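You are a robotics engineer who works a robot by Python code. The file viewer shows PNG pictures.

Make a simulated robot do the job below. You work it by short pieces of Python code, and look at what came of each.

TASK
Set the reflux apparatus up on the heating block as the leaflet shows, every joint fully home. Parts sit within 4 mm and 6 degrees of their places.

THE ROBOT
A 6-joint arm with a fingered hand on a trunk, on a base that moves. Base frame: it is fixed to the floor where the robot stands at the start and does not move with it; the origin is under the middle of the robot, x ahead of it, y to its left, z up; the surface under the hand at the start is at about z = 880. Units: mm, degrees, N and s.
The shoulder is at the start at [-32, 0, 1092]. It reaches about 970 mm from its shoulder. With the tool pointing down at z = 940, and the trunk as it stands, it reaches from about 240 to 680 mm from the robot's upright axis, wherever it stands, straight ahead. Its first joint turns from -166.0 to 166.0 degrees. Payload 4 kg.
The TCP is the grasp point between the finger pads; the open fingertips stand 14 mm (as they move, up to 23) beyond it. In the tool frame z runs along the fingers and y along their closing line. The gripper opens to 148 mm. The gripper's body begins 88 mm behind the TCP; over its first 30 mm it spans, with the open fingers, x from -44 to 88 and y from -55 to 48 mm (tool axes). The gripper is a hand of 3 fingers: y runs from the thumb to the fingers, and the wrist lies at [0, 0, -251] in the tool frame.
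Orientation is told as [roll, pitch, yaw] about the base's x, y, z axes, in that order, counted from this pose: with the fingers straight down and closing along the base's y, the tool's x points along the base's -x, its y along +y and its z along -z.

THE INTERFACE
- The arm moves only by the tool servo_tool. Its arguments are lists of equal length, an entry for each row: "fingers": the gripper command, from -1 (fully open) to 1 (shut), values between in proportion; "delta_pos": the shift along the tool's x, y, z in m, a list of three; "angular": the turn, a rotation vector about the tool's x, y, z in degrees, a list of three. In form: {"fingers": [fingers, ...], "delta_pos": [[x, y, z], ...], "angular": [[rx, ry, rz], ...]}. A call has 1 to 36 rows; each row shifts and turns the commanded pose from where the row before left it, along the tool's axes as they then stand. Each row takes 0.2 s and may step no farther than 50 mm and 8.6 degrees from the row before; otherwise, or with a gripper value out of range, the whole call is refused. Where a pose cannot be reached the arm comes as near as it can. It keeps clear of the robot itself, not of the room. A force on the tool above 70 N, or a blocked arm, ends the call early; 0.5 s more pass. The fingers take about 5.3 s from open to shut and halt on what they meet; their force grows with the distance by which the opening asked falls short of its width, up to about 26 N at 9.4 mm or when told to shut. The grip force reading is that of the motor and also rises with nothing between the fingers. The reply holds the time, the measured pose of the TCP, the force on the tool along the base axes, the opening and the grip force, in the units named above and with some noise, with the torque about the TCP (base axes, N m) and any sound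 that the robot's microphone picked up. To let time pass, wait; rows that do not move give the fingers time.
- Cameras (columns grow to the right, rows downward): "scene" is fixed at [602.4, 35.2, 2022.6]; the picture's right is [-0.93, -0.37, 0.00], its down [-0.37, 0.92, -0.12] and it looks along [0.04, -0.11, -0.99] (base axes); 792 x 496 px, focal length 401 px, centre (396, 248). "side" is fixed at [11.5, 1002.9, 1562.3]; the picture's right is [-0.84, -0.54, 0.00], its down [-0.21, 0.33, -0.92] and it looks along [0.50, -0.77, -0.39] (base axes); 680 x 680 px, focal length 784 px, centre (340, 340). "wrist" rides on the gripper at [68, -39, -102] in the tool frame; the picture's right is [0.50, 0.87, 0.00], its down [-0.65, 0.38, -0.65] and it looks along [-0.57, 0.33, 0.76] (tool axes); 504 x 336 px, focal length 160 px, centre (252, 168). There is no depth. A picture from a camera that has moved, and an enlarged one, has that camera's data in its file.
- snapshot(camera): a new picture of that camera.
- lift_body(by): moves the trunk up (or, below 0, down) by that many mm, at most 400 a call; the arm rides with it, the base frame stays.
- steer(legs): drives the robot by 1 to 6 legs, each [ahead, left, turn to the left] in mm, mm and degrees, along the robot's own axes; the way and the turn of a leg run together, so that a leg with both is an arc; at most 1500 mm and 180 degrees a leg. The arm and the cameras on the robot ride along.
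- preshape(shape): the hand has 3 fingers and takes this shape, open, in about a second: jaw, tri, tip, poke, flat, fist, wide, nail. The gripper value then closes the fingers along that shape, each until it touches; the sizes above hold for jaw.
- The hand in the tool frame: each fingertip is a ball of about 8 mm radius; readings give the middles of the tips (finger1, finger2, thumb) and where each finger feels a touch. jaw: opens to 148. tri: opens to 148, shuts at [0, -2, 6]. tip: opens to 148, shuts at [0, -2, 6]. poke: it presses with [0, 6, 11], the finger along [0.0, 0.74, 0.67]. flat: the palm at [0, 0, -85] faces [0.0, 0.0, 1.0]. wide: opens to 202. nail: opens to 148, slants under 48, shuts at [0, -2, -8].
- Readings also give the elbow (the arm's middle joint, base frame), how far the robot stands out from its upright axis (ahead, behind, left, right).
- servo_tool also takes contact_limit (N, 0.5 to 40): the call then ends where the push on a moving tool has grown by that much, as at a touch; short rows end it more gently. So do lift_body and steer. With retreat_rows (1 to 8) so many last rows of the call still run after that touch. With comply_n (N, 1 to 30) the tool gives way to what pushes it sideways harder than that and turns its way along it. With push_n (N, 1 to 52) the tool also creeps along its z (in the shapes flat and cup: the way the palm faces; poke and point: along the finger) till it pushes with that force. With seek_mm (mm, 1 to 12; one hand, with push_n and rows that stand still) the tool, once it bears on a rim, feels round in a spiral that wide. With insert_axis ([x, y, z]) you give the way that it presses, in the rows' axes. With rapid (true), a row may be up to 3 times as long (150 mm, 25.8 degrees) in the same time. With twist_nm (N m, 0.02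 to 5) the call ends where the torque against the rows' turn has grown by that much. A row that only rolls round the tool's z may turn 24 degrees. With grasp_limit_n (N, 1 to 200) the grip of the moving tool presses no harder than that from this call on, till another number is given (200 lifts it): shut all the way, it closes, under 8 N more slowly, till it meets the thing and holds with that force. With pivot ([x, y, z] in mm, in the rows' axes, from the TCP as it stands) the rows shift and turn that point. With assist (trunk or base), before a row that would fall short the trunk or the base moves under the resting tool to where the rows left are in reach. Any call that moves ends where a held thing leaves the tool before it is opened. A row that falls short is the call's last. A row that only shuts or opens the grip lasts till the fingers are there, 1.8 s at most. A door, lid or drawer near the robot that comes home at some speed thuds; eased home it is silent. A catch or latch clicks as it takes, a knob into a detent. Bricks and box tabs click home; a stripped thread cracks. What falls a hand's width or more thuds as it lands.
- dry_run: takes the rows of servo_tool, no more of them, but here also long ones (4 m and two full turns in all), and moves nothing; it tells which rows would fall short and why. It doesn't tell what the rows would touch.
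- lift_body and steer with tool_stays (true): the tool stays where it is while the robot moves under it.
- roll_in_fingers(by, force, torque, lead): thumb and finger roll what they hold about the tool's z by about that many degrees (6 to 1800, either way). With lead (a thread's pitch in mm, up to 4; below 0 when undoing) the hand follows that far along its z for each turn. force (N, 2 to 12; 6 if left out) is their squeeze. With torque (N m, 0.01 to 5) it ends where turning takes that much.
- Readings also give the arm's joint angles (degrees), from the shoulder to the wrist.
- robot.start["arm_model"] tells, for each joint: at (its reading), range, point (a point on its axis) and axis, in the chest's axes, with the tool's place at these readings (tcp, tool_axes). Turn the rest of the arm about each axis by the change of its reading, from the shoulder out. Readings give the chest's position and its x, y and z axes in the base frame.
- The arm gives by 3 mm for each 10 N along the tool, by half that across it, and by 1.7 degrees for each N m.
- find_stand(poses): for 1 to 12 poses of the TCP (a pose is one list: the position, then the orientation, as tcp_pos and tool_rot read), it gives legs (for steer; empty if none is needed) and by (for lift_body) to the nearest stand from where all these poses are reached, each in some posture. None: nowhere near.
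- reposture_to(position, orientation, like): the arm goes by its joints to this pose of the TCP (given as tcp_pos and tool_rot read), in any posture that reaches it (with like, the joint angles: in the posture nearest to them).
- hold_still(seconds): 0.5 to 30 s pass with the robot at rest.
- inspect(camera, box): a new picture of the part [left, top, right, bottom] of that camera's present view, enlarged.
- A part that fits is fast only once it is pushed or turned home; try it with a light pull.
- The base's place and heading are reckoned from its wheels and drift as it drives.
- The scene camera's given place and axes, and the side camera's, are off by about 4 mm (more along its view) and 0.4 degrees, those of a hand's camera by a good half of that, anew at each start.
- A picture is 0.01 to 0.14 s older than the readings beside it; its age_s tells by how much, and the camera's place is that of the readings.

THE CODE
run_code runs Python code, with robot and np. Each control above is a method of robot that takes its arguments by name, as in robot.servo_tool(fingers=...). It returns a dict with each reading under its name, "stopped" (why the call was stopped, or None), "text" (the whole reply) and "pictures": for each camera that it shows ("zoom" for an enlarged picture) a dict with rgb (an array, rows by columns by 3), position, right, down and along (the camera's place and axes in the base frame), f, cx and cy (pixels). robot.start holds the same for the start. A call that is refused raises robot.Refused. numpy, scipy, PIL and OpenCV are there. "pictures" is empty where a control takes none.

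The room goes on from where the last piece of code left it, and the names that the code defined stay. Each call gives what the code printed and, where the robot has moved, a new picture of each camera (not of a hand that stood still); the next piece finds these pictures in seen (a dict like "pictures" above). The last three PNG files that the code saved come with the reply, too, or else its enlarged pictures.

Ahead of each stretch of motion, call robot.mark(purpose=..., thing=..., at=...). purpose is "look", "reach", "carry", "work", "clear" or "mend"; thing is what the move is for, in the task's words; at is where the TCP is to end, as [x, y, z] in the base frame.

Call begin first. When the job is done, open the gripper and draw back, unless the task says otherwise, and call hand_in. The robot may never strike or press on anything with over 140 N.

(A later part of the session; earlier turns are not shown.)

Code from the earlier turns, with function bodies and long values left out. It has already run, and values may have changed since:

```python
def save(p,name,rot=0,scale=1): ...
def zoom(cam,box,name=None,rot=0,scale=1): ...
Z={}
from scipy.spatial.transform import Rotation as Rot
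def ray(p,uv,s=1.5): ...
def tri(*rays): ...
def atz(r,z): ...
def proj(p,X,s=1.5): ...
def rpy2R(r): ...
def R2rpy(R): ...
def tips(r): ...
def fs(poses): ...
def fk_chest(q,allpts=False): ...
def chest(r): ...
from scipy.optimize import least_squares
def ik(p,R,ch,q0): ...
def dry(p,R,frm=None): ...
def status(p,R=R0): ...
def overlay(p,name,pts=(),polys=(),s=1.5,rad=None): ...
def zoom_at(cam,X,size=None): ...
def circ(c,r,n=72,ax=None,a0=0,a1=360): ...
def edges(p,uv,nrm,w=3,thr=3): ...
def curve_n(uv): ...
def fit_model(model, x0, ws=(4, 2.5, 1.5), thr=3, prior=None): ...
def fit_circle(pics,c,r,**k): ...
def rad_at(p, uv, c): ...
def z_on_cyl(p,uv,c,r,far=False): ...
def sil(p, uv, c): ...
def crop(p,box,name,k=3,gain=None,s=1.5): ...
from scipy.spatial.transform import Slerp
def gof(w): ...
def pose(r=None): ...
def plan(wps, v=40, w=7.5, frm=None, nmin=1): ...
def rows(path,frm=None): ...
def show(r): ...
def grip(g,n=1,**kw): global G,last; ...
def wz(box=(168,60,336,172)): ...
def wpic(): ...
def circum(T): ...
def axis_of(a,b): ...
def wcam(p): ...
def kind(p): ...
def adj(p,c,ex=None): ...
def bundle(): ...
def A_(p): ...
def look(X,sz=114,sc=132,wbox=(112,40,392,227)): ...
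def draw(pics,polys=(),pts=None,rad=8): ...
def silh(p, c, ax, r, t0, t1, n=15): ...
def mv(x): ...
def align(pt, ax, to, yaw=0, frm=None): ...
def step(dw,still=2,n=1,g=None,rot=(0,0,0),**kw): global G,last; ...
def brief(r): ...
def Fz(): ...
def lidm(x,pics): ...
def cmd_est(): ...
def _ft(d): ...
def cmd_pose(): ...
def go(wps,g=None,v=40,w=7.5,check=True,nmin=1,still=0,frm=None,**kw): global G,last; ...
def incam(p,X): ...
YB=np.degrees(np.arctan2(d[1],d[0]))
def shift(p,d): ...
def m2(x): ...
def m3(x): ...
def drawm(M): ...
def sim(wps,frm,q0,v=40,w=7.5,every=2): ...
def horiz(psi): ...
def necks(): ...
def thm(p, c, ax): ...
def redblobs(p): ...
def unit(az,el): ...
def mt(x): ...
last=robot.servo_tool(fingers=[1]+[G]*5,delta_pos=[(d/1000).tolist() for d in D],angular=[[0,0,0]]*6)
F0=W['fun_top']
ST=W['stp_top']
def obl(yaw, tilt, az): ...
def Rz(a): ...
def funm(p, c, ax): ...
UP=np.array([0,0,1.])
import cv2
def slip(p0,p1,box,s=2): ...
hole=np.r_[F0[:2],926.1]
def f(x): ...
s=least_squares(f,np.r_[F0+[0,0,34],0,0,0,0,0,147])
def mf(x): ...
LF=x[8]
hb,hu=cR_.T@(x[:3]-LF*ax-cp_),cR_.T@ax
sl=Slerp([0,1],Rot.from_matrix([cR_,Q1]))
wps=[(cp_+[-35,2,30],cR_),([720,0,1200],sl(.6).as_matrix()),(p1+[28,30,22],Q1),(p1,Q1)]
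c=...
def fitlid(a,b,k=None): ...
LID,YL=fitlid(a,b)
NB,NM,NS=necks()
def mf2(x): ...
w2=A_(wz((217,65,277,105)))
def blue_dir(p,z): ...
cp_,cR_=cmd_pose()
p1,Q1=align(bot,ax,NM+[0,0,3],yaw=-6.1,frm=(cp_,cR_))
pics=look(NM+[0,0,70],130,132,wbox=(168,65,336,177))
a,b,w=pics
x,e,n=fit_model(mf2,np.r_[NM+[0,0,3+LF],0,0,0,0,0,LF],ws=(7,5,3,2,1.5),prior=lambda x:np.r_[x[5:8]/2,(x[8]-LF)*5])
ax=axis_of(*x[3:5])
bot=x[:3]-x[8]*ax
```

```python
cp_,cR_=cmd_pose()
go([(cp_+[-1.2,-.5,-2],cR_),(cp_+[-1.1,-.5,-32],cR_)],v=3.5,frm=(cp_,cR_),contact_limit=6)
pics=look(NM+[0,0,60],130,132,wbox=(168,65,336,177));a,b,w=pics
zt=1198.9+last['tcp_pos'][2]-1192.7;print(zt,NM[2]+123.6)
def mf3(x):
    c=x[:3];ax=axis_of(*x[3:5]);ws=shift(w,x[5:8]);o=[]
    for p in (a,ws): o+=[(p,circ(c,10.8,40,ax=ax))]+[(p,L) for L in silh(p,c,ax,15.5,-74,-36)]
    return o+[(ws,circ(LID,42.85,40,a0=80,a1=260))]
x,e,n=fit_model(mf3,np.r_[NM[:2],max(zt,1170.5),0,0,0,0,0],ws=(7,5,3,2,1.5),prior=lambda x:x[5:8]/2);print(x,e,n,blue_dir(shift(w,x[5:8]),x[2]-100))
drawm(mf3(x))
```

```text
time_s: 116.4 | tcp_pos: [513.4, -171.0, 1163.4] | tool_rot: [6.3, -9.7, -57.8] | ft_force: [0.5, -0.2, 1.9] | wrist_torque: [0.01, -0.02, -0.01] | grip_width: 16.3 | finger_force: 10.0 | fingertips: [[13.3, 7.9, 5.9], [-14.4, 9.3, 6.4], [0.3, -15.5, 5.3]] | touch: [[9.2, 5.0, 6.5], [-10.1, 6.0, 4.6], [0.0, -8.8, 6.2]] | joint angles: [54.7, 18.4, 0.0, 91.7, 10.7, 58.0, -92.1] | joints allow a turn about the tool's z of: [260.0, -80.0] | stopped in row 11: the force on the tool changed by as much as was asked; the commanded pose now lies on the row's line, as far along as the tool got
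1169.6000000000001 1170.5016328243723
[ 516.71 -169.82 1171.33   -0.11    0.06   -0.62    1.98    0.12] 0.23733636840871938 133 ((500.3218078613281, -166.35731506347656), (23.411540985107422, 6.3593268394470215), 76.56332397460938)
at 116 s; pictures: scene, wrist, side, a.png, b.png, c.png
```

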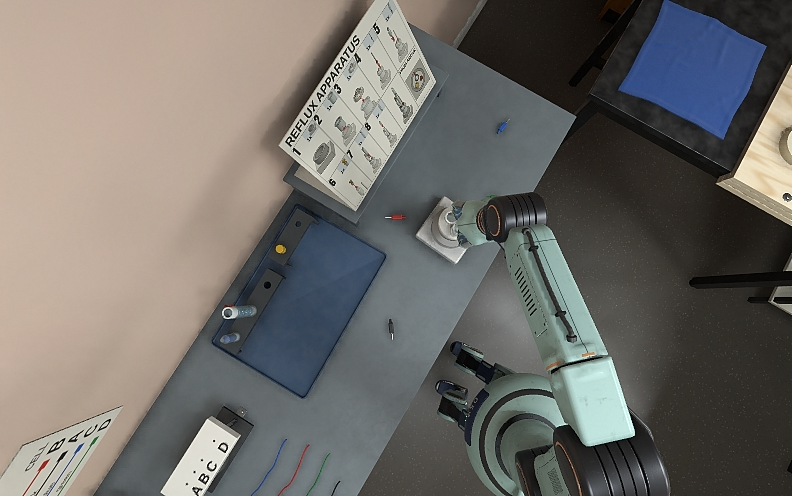

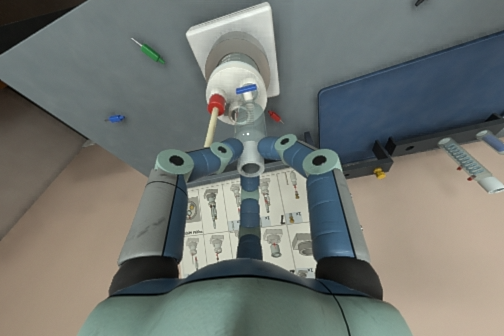

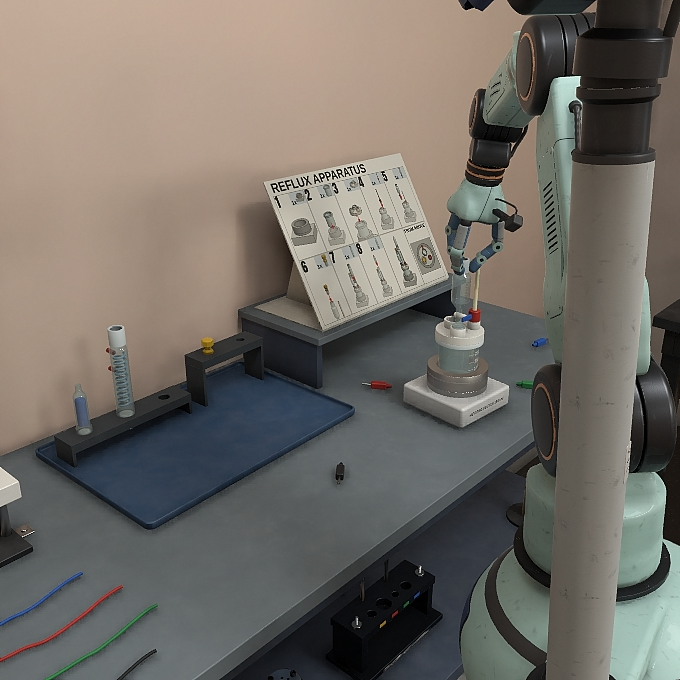

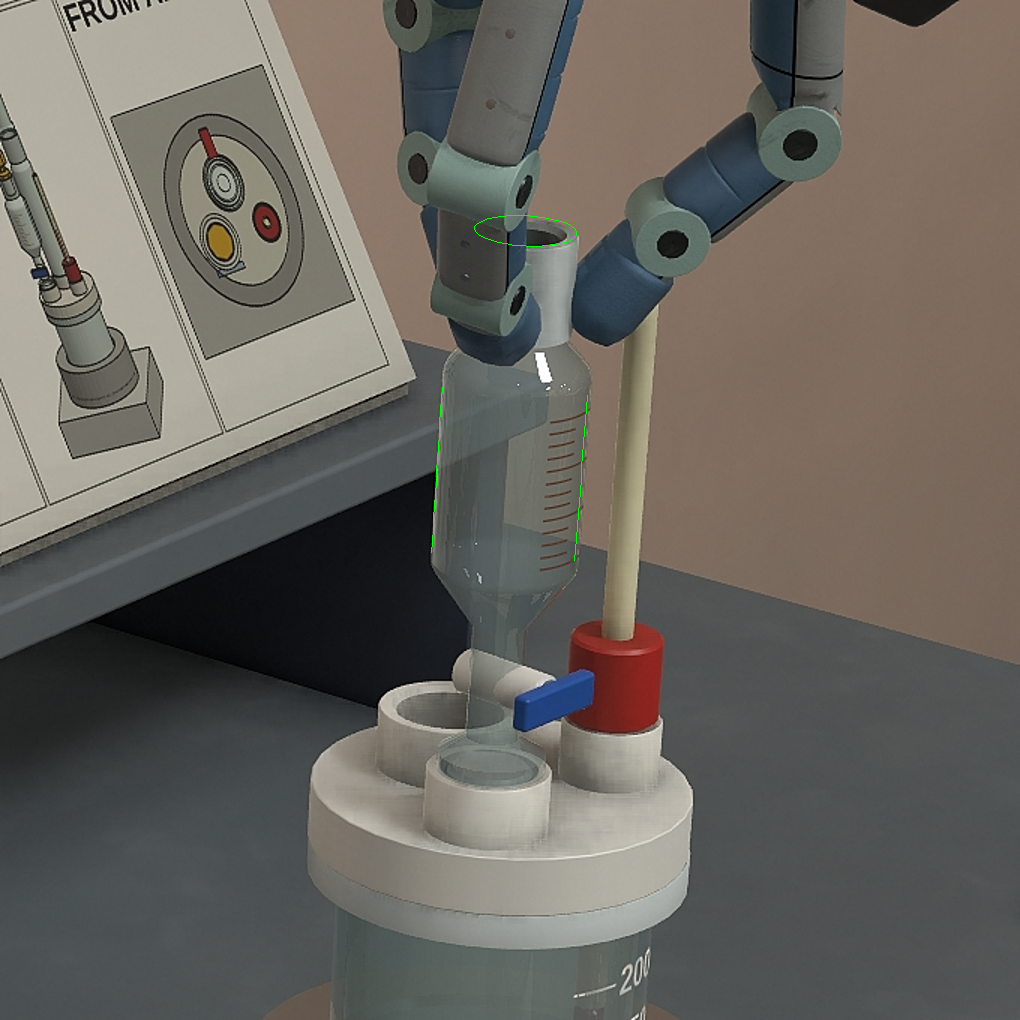

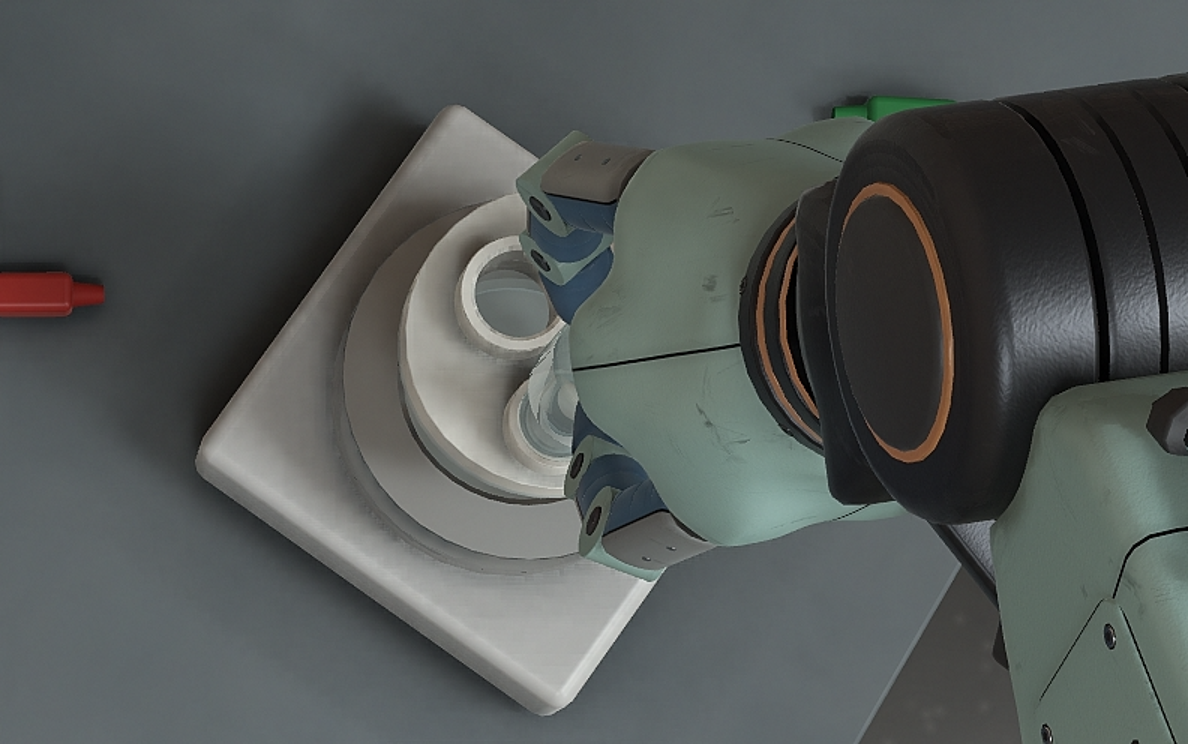

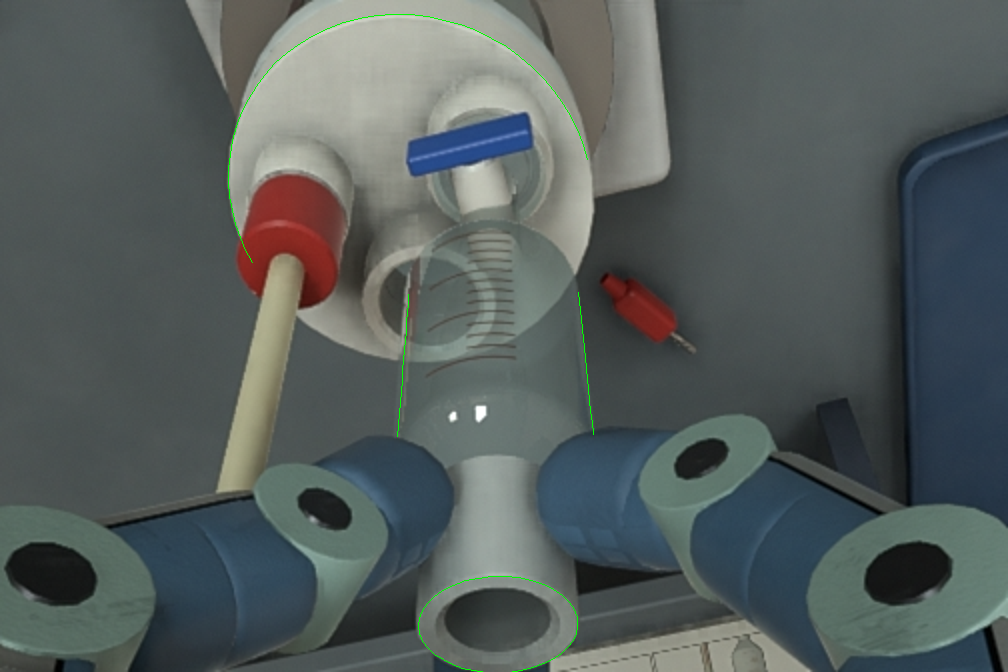

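```python
cp_,cR_=cmd_pose()
robot.mark(purpose='clear',thing='dropping funnel',at=(cp_+[0,0,38]).tolist())
grip(gof(34));assert last['grip_width']>29
Rs=obl(-50,15,-16.3);ps=np.r_[ST[:2],993.2]-Rs@np.array([-.5,0,6])
robot.mark(purpose='reach',thing='stopper',at=ps.tolist())
sl=Slerp([0,1],Rot.from_matrix([cR_,Rs]))
go([(cp_+[0,0,38],cR_),([620,-105,1200],sl(.3).as_matrix()),(ps+[-60,-12,68],Rs),(ps+[0,0,24],Rs)],frm=(cp_,cR_),v=30,g=gof(36))
def stm(p,c,ax): return [circ(c-ax*.8,10.8,40,ax=ax),circ(c-9.5*ax,10.8,40,ax=ax),circ(c-25.4*ax,9.8,40,ax=ax)]
pics=look(ST+[0,0,10],90,132,wbox=(189,95,315,179));draw(pics,lambda p:stm(p,ST,UP))
Z['st_w0']=pics[2]
```

```text
time_s: 117.4 | tcp_pos: [514.3, -171.2, 1162.0] | tool_rot: [6.3, -9.6, -57.8] | ft_force: [0.3, 0.3, -0.9] | mean force: [0.11, -0.01, 1.12] | wrist_torque: [0.03, 0.01, -0.01] | grip_width: 34.5 | finger_force: 0.0 | fingertips: [[21.6, 11.5, 6.5], [-22.0, 12.7, 6.2], [-0.4, -24.2, 5.8]] | joint angles: [54.7, 18.4, 0.0, 91.8, 10.6, 58.0, -92.1] | joints allow a turn about the tool's z of: [260.0, -80.0]
time_s: 121.8 | tcp_pos: [915.6, 32.9, 1023.8] | tool_rot: [8.3, -12.5, -50.7] | ft_force: [0.3, 0.2, -0.2] | wrist_torque: [-0.01, 0.02, -0.02] | grip_width: 36.0 | finger_force: 0.1 | fingertips: [[21.6, 11.5, 6.5], [-23.7, 13.5, 6.4], [-0.1, -25.7, 6.0]] | joint angles: [16.2, 67.3, 0.0, 23.3, 1.0, 70.7, -56.5] | joints allow a turn about the tool's z of: [220.0, -110.0]
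at 122 s; pictures: scene, wrist, side, a.png, b.png, c.png
```

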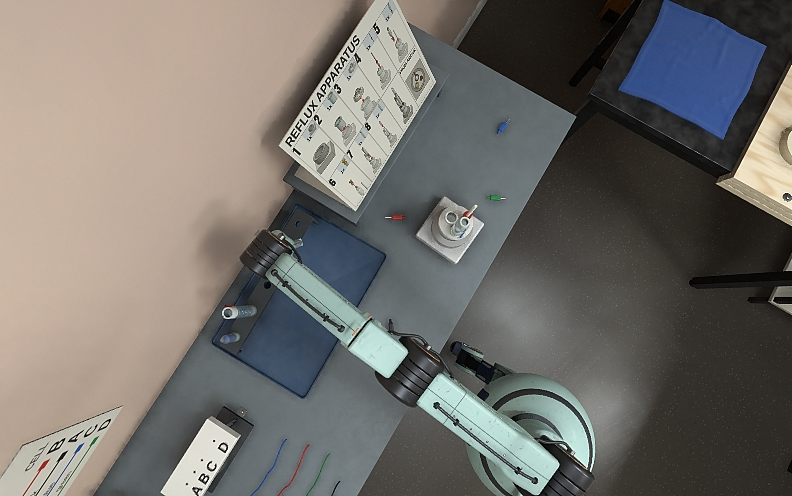

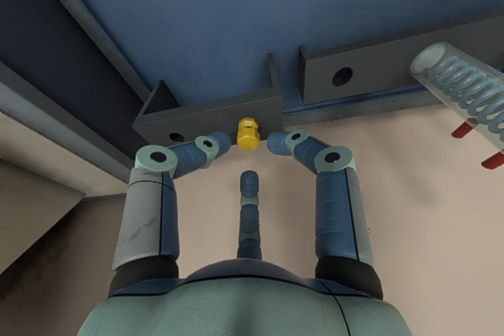

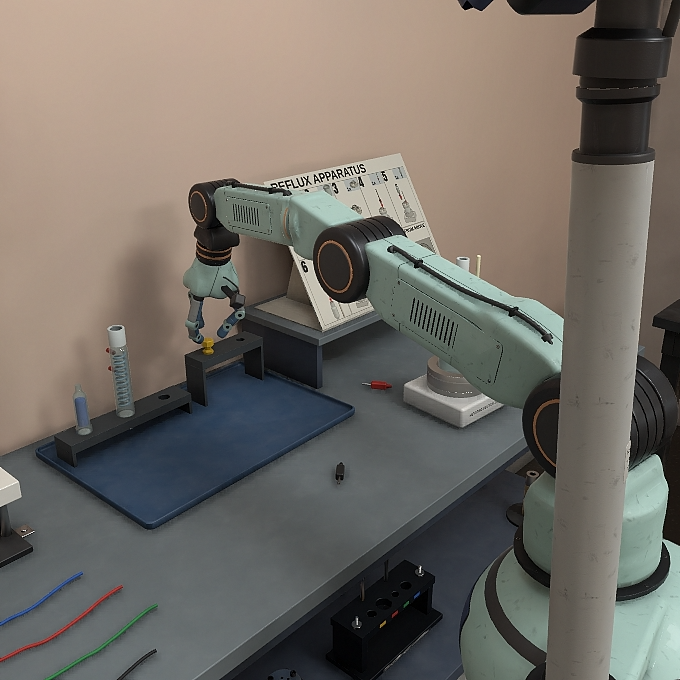

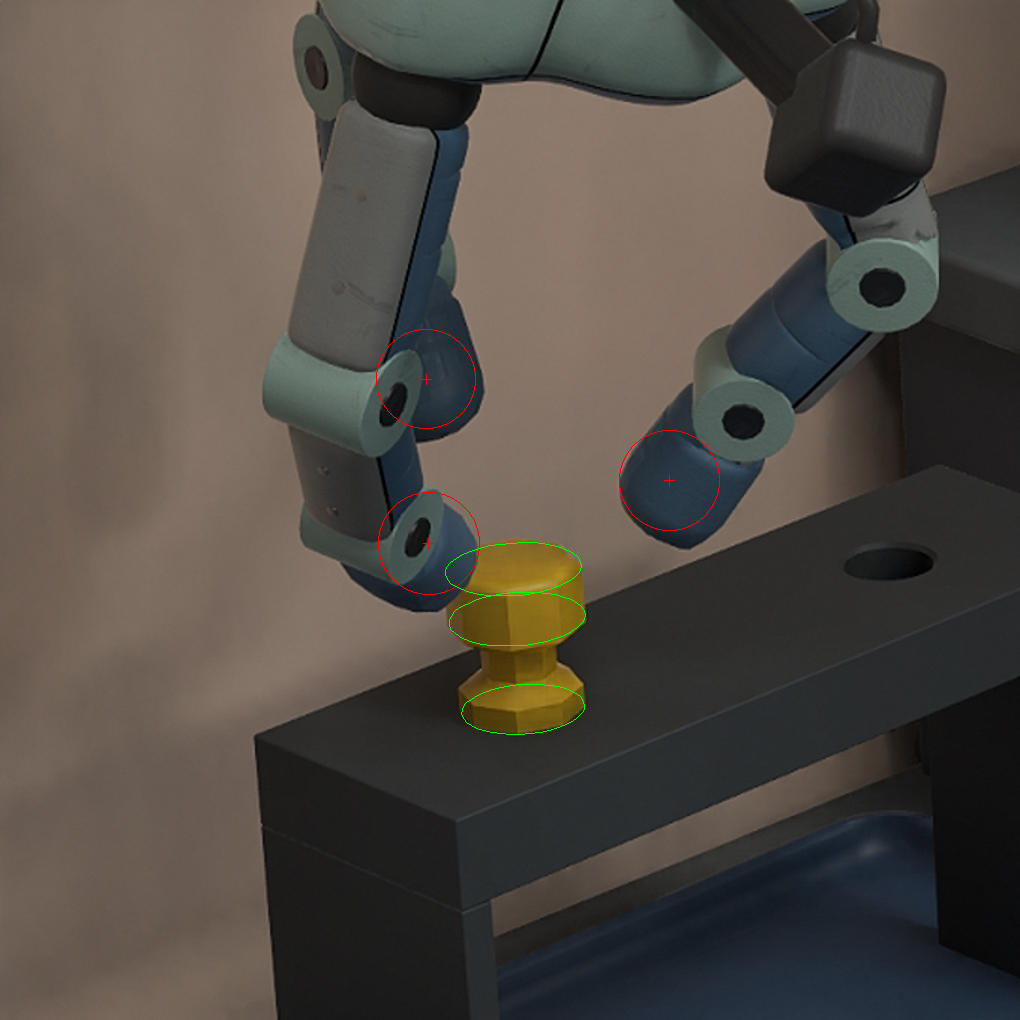

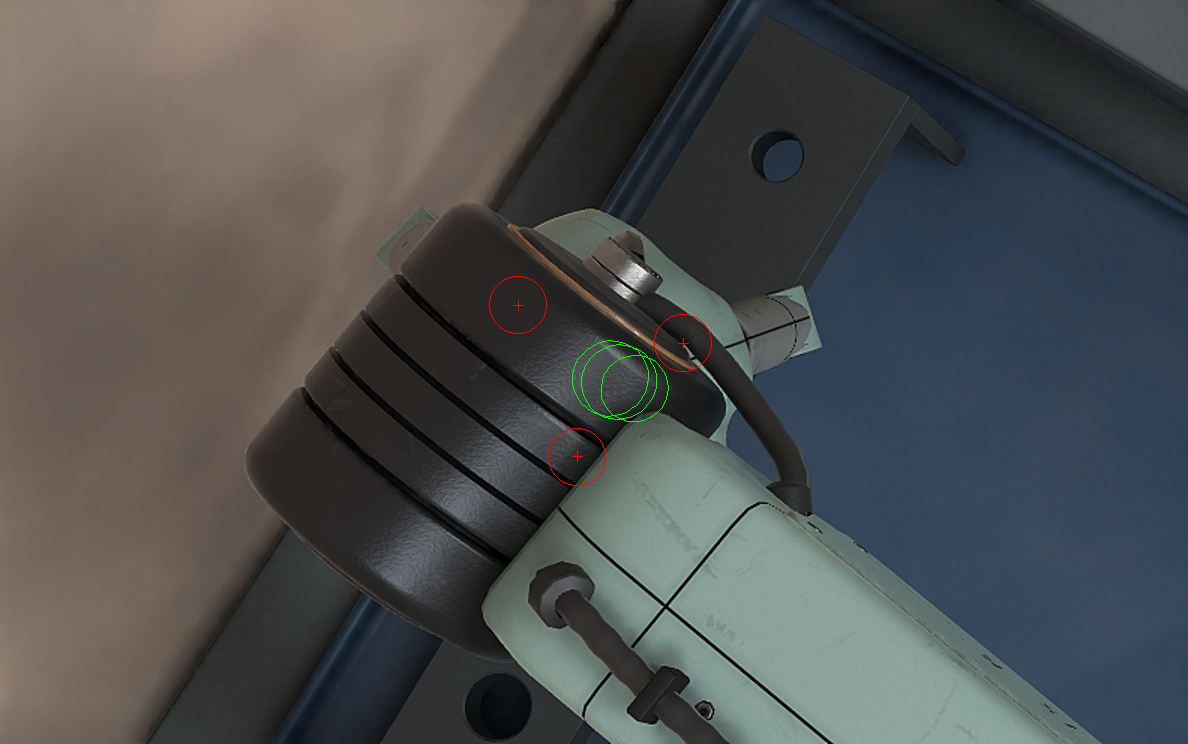

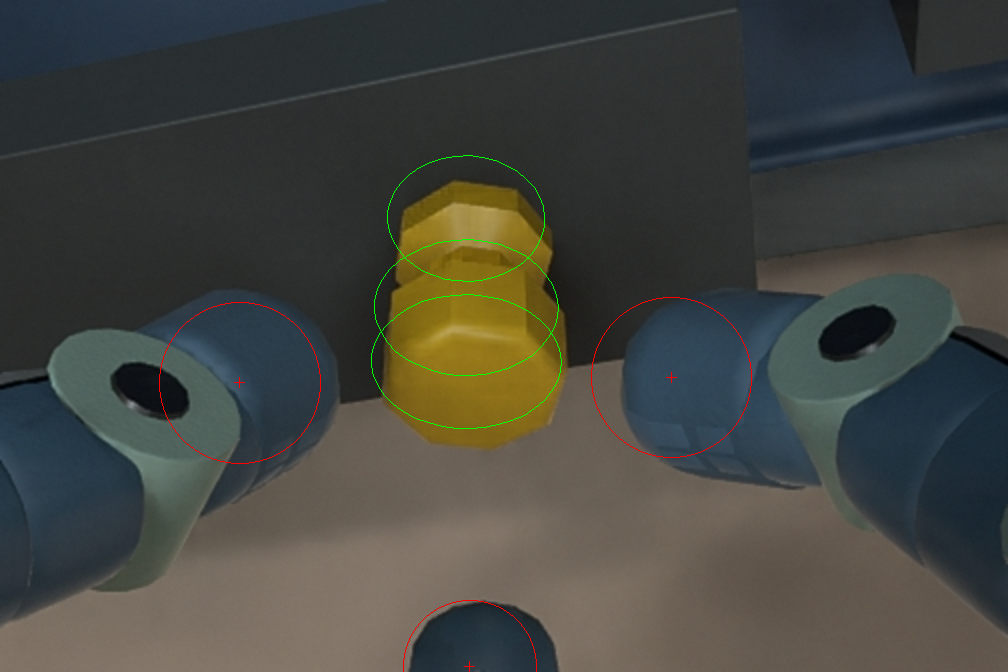

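```python
go([(ps+[.8,-.8,0],Rs)],v=6,g=gof(32),contact_limit=4)
if not last['stopped'] and not any(last.get('touch') or []):
    grip(1,2,grasp_limit_n=8)
pics=look(ST+[0,0,0],90,132,wbox=(189,105,315,189));draw(pics,lambda p:stm(p,ST,UP))
```

```text
time_s: 123.5 | tcp_pos: [916.6, 34.4, 997.5] | tool_rot: [8.4, -12.5, -50.7] | ft_force: [-1.0, 0.4, -0.3] | wrist_torque: [0.01, 0.0, 0.01] | grip_width: 32.1 | finger_force: 0.0 | fingertips: [[19.3, 10.8, 5.4], [-21.0, 11.4, 5.9], [-0.2, -23.8, 6.4]] | joint angles: [16.2, 67.6, 0.0, 26.9, 1.0, 66.8, -56.5] | joints allow a turn about the tool's z of: [220.0, -110.0]
time_s: 124.8 | tcp_pos: [916.4, 34.2, 997.8] | tool_rot: [8.3, -12.5, -50.7] | ft_force: [0.4, -0.1, 1.4] | mean force: [-0.13, -0.43, 0.29] | wrist_torque: [0.01, 0.03, -0.01] | grip_width: 15.8 | finger_force: 5.7 | fingertips: [[14.1, 7.8, 6.0], [-14.7, 8.5, 6.3], [-0.4, -16.4, 6.7]] | touch: [[9.5, 4.7, 6.7], [-10.4, 6.8, 5.6], [-0.3, -10.7, 6.7]] | joint angles: [16.2, 67.5, 0.0, 26.9, 1.0, 66.8, -56.5] | joints allow a turn about the tool's z of: [220.0, -110.0]
at 125 s; pictures: scene, wrist, side, a.png, b.png, c.png
```

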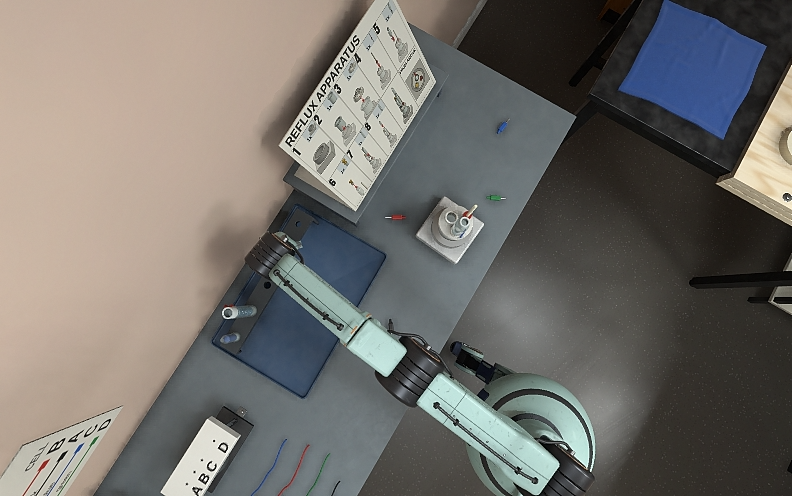

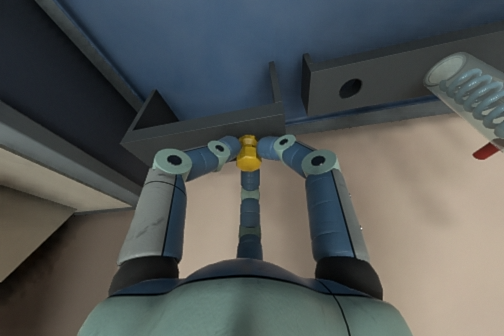

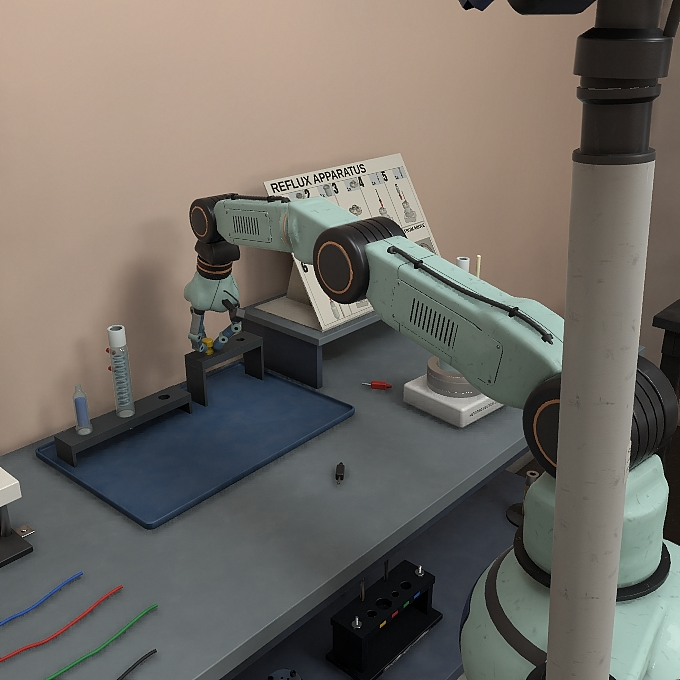

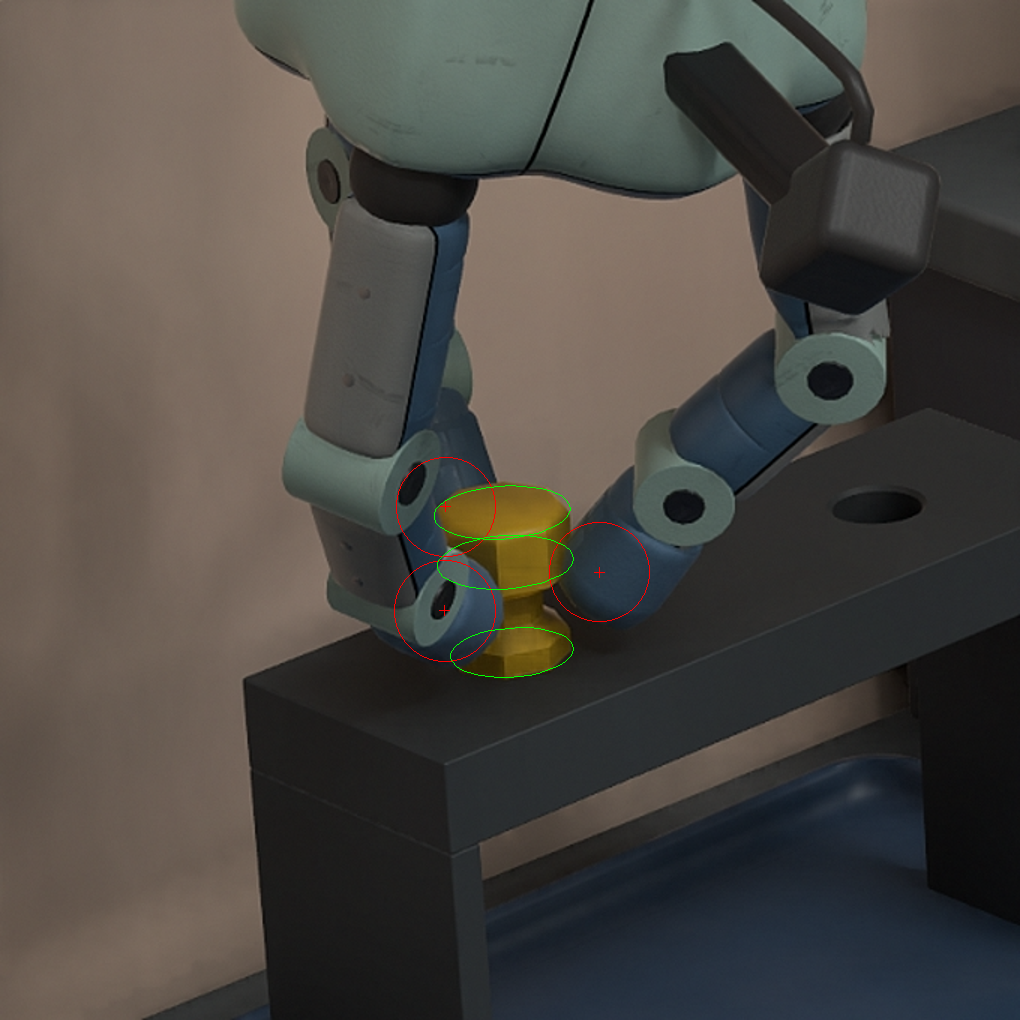

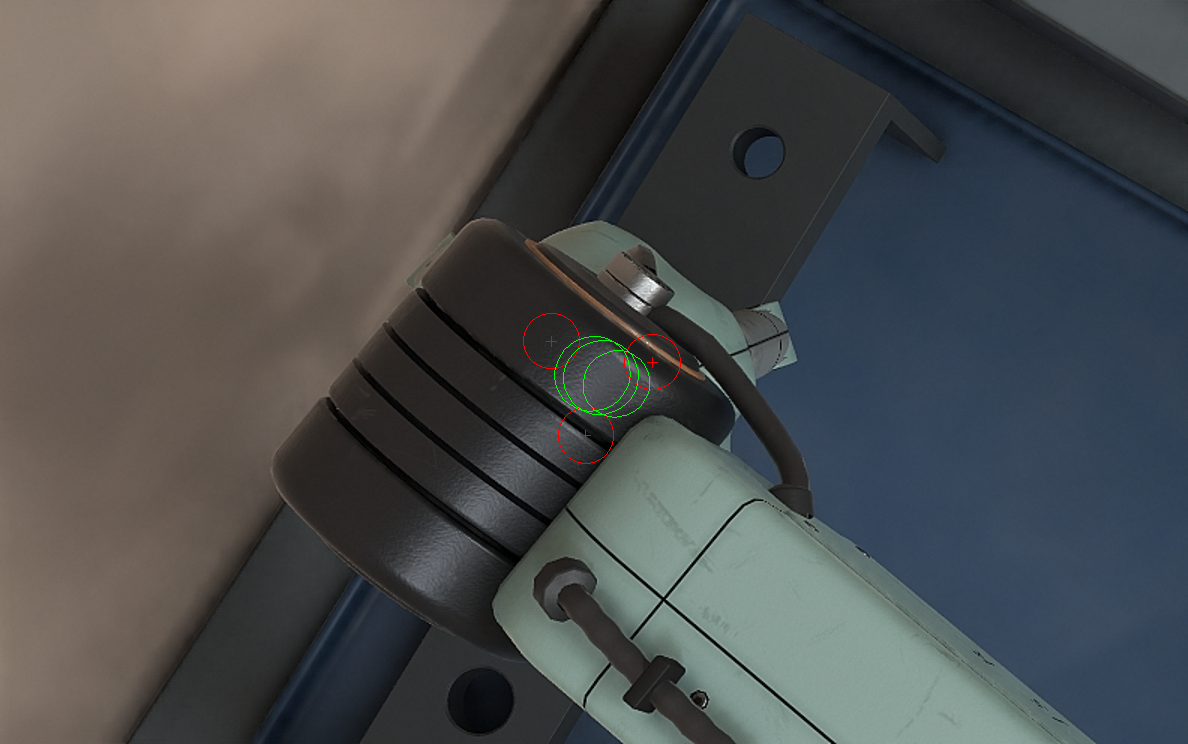

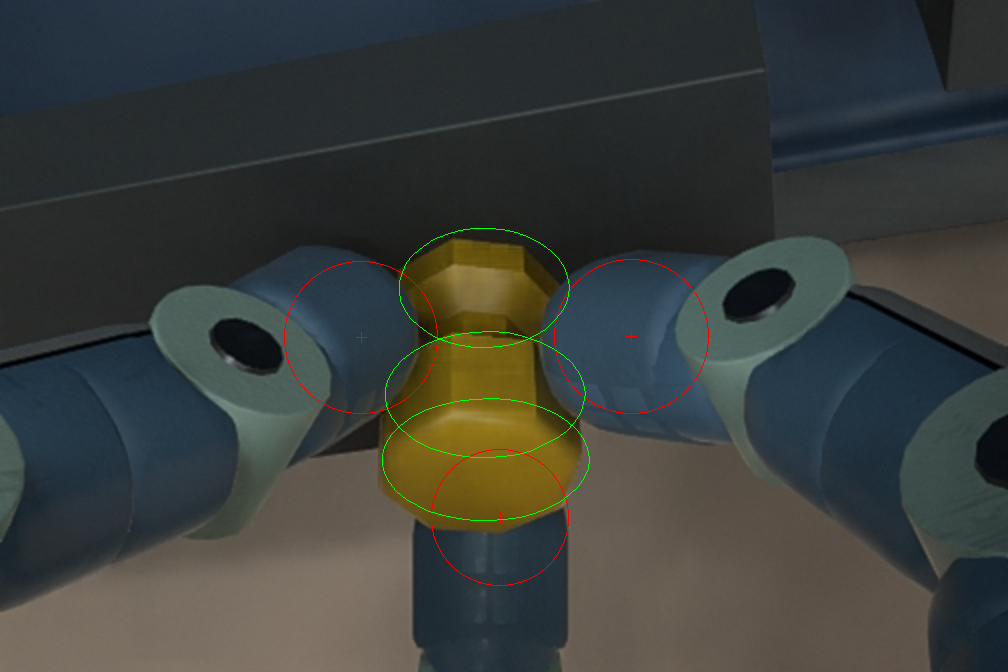

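```python
robot.mark(purpose='carry',thing='stopper',at=[NM[0],NM[1],1194])
w0=pics[2]
step([0,0,11],still=0,n=4,contact_limit=5)
w1=A_(wz((189,105,315,189)));s1=slip(w0,w1,(410,330,560,500));print(s1)
if not last['stopped'] and max(abs(s1[0]),abs(s1[1]))<=6:
    step([0,0,18],still=0,n=4,contact_limit=5)
show(last)
pics=look(ST+[0,0,5],90,132,wbox=(189,95,315,179));draw(pics,lambda p:stm(p,ST+[0,0,29],UP),[])
```

```text
126.0 [915.6, 32.9, 1009.3] [8.3, -12.5, -50.7] F [0.6, -0.4, 0.5] M [-0.01, 0.02, 0.0] w 15.9 5.5 []
(0, -1, 0.99)
127.3 [917.3, 30.5, 1028.8] [8.4, -12.6, -51.0] F [-0.4, 0.0, -0.5] M [0.02, 0.03, 0.01] w 15.9 5.5 []
time_s: 127.3 | tcp_pos: [917.3, 30.5, 1028.8] | tool_rot: [8.4, -12.6, -51.0] | ft_force: [-0.4, 0.0, -0.5] | wrist_torque: [0.02, 0.03, 0.01] | grip_width: 15.9 | finger_force: 5.5 | fingertips: [[14.1, 7.8, 6.0], [-14.7, 8.5, 6.3], [-0.4, -16.4, 6.7]] | touch: [[8.8, 5.5, 7.2], [-10.3, 5.6, 6.4], [0.1, -10.7, 7.5]] | joint angles: [16.4, 69.6, 0.0, 17.8, 1.0, 73.7, -56.6] | joints allow a turn about the tool's z of: [220.0, -110.0]
at 127 s; pictures: scene, wrist, side, a.png, b.png, c.png
```

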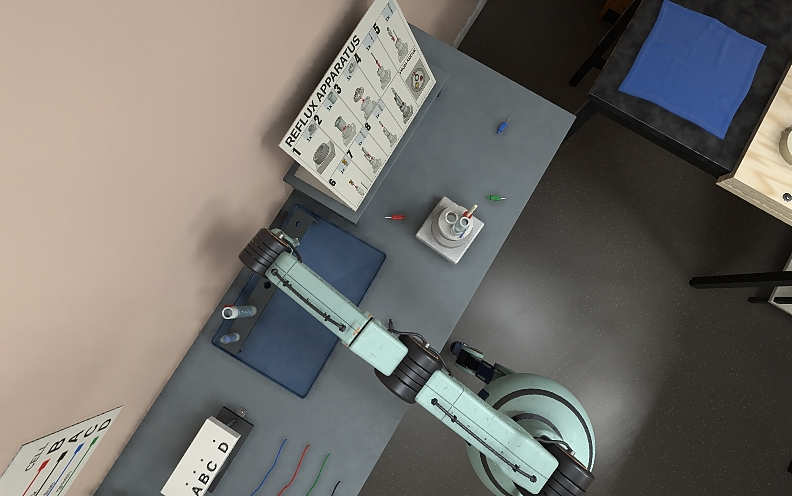

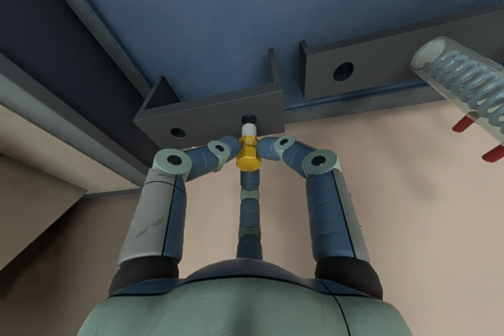

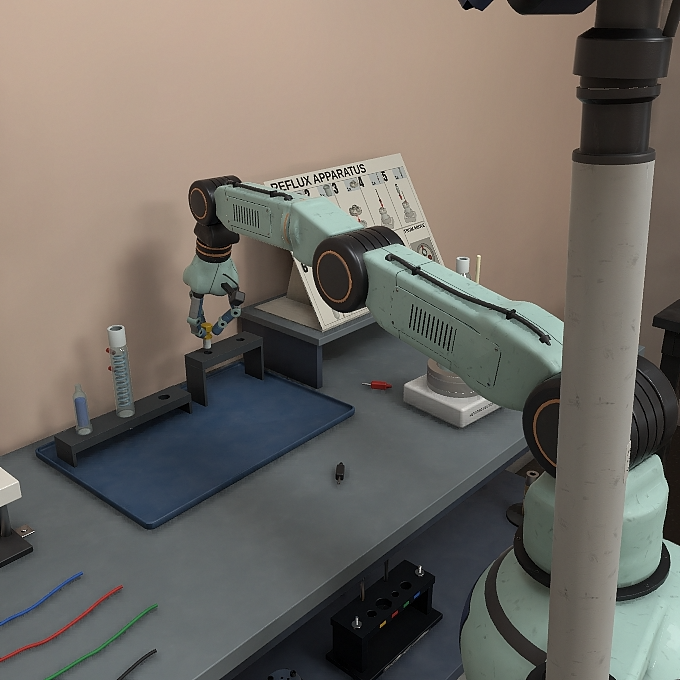

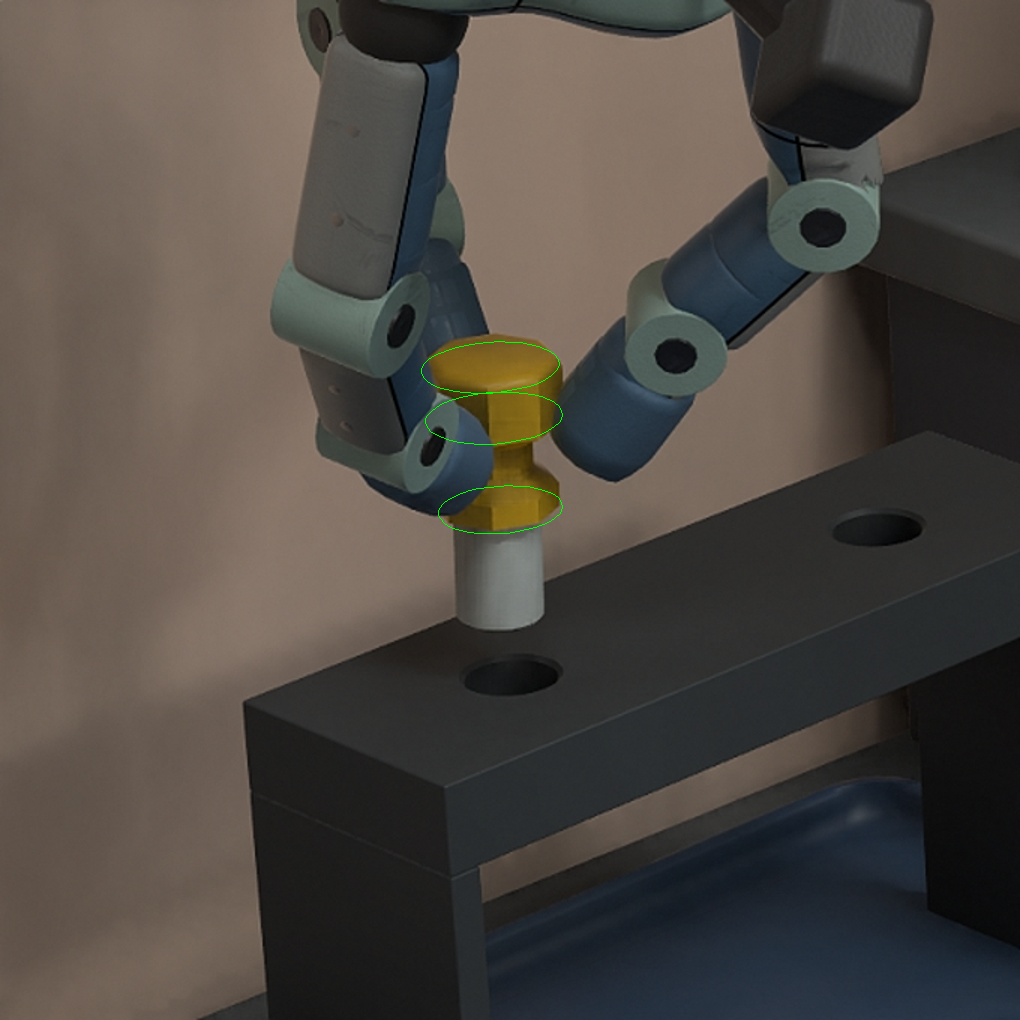

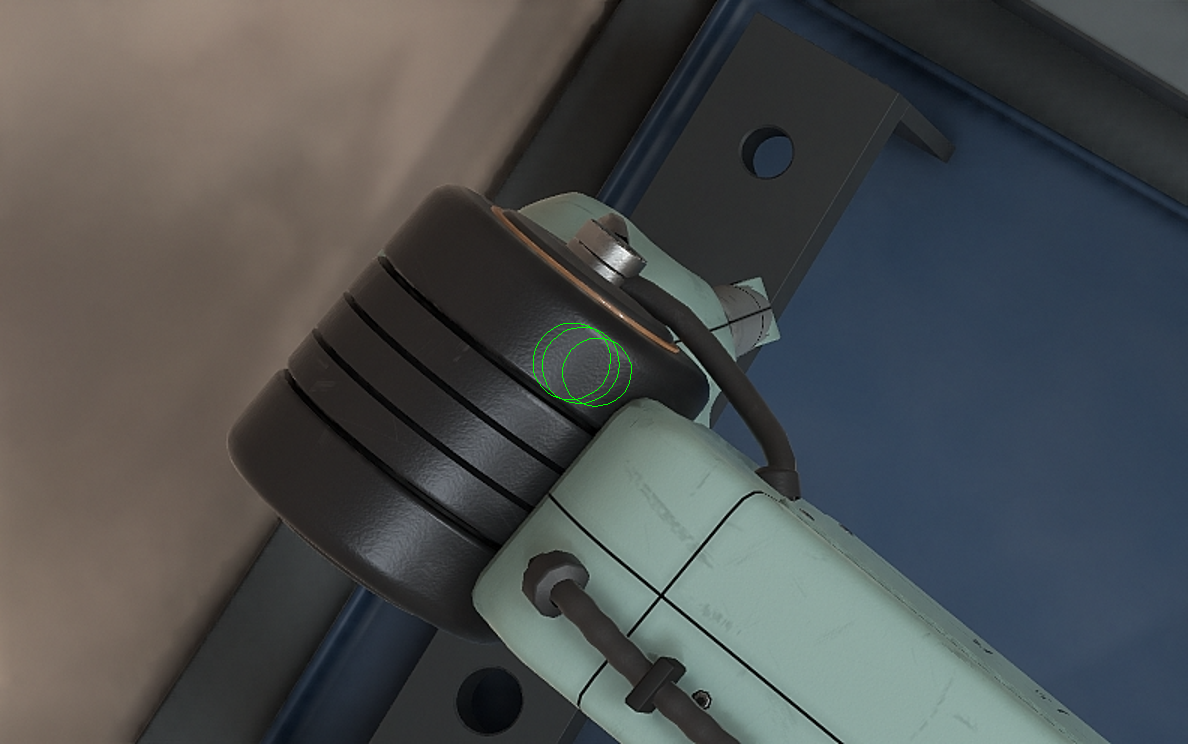

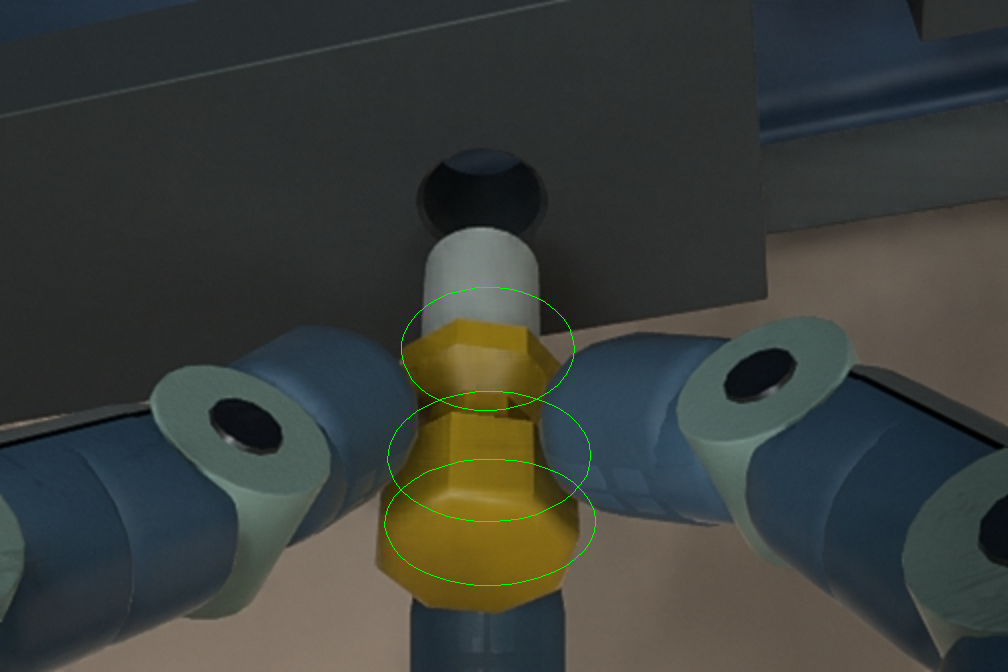

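```python
a,b,w=pics
def sframe(x): 
    ax=axis_of(*x[3:5]);wv=np.cross([0,0,1.],ax);return Rot.from_rotvec(wv).as_matrix()@Rz(x[5])
def sv(x,k,r,z): return x[:3]+sframe(x)@np.array([r*np.cos(np.radians(180+45*k)),r*np.sin(np.radians(180+45*k)),z])
WOBS=[((0,10,-25.4),(457,319)),((-1,10,-25.4),(527,326)),((0,11.2,-10),(450,413)),((-1,11.2,-10),(532,421)),((4,10.7,-.3),(492,612)),((3,10.7,-.3),(425,607)),((-3,10.7,-.3),(563,594))]
def f(x):
    ws=shift(w,x[6:9]);L=x[9]
    r=[(proj(ws,sv(x,*v),2)-uv)/2 for v,uv in WOBS+[((0,0,-L),(482,268))]]
    r+=[(proj(a,sv(x,*v))-uv)/1.5 for v,uv in [((-1,10,-25.4),(492,529)),((0,10,-25.4),(536,524)),((-1,11.2,-10),(489,444)),((0,11.2,-10),(539,440)),((0,0,-L),(500,613)),((0,0,0),(494,361))]]
    return np.concatenate(r+[(proj(ws,np.r_[ST[:2],975.8],2)-(482,200))/2,x[6:9]/2])
s=least_squares(f,np.r_[ST+[0,0,29],0,0,-7,0,0,0,44]);x=s.x;print(x,s.fun)
LS=x[9];ax=axis_of(*x[3:5]);bot=x[:3]-LS*ax;cp_,cR_=cmd_pose();hb,hu=cR_.T@(bot-cp_),cR_.T@ax
FT=np.r_[NM[:2],1170.6]
p1,Q1=align(bot,ax,FT+[0,0,11],yaw=YB-x[5],frm=(cp_,cR_));print(p1,R2rpy(Q1))
sl=Slerp([0,1],Rot.from_matrix([cR_,Q1]))
if abs(s.fun).max()<4:
    go([(cp_+[-35,5,30],cR_),([720,-50,1200],sl(.6).as_matrix()),(p1+[30,18,20],Q1),(p1,Q1)],v=25,frm=(cp_,cR_))
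    cp_,cR_=cmd_pose();ax=cR_@hu;c=cp_+cR_@hb+LS*ax
    pics=look(FT+[0,0,10],90,132,wbox=(189,95,315,179));draw(pics,lambda p:stm(p,c,ax)+funm(p,FT,UP),[])
```

```text
[ 918.09   30.89 1030.07   -2.52   -0.6    -7.59   -0.15    0.7    -2.12   44.65] [ 0.32 -1.14  0.07  0.31  0.15 -0.16  1.08  1.38  2.2   1.3  -1.53 -0.31 -1.73 -2.06 -0.17  1.19 -0.22  1.28  1.26 -0.15 -0.16  0.92  1.19 -1.63 -0.49  0.87
 -0.93 -1.04 -0.5  -0.58 -0.08  0.35 -1.06]
[ 516.03 -170.23 1224.18] [  6.07 -11.31 -56.75]
time_s: 132.4 | tcp_pos: [516.7, -170.6, 1222.9] | tool_rot: [6.2, -11.3, -56.8] | ft_force: [-0.1, 0.0, 0.0] | wrist_torque: [-0.04, 0.01, -0.02] | grip_width: 16.5 | finger_force: 5.4 | fingertips: [[14.1, 7.8, 6.0], [-14.7, 8.5, 6.3], [-0.4, -16.4, 6.7]] | touch: [[9.2, 4.1, 6.9], [-10.4, 6.3, 6.2], [0.1, -11.3, 7.2]] | joint angles: [54.7, 15.7, 0.0, 85.7, 9.7, 65.2, -91.5] | joints allow a turn about the tool's z of: [260.0, -80.0]
at 132 s; pictures: scene, wrist, side, a.png, b.png, c.png
```

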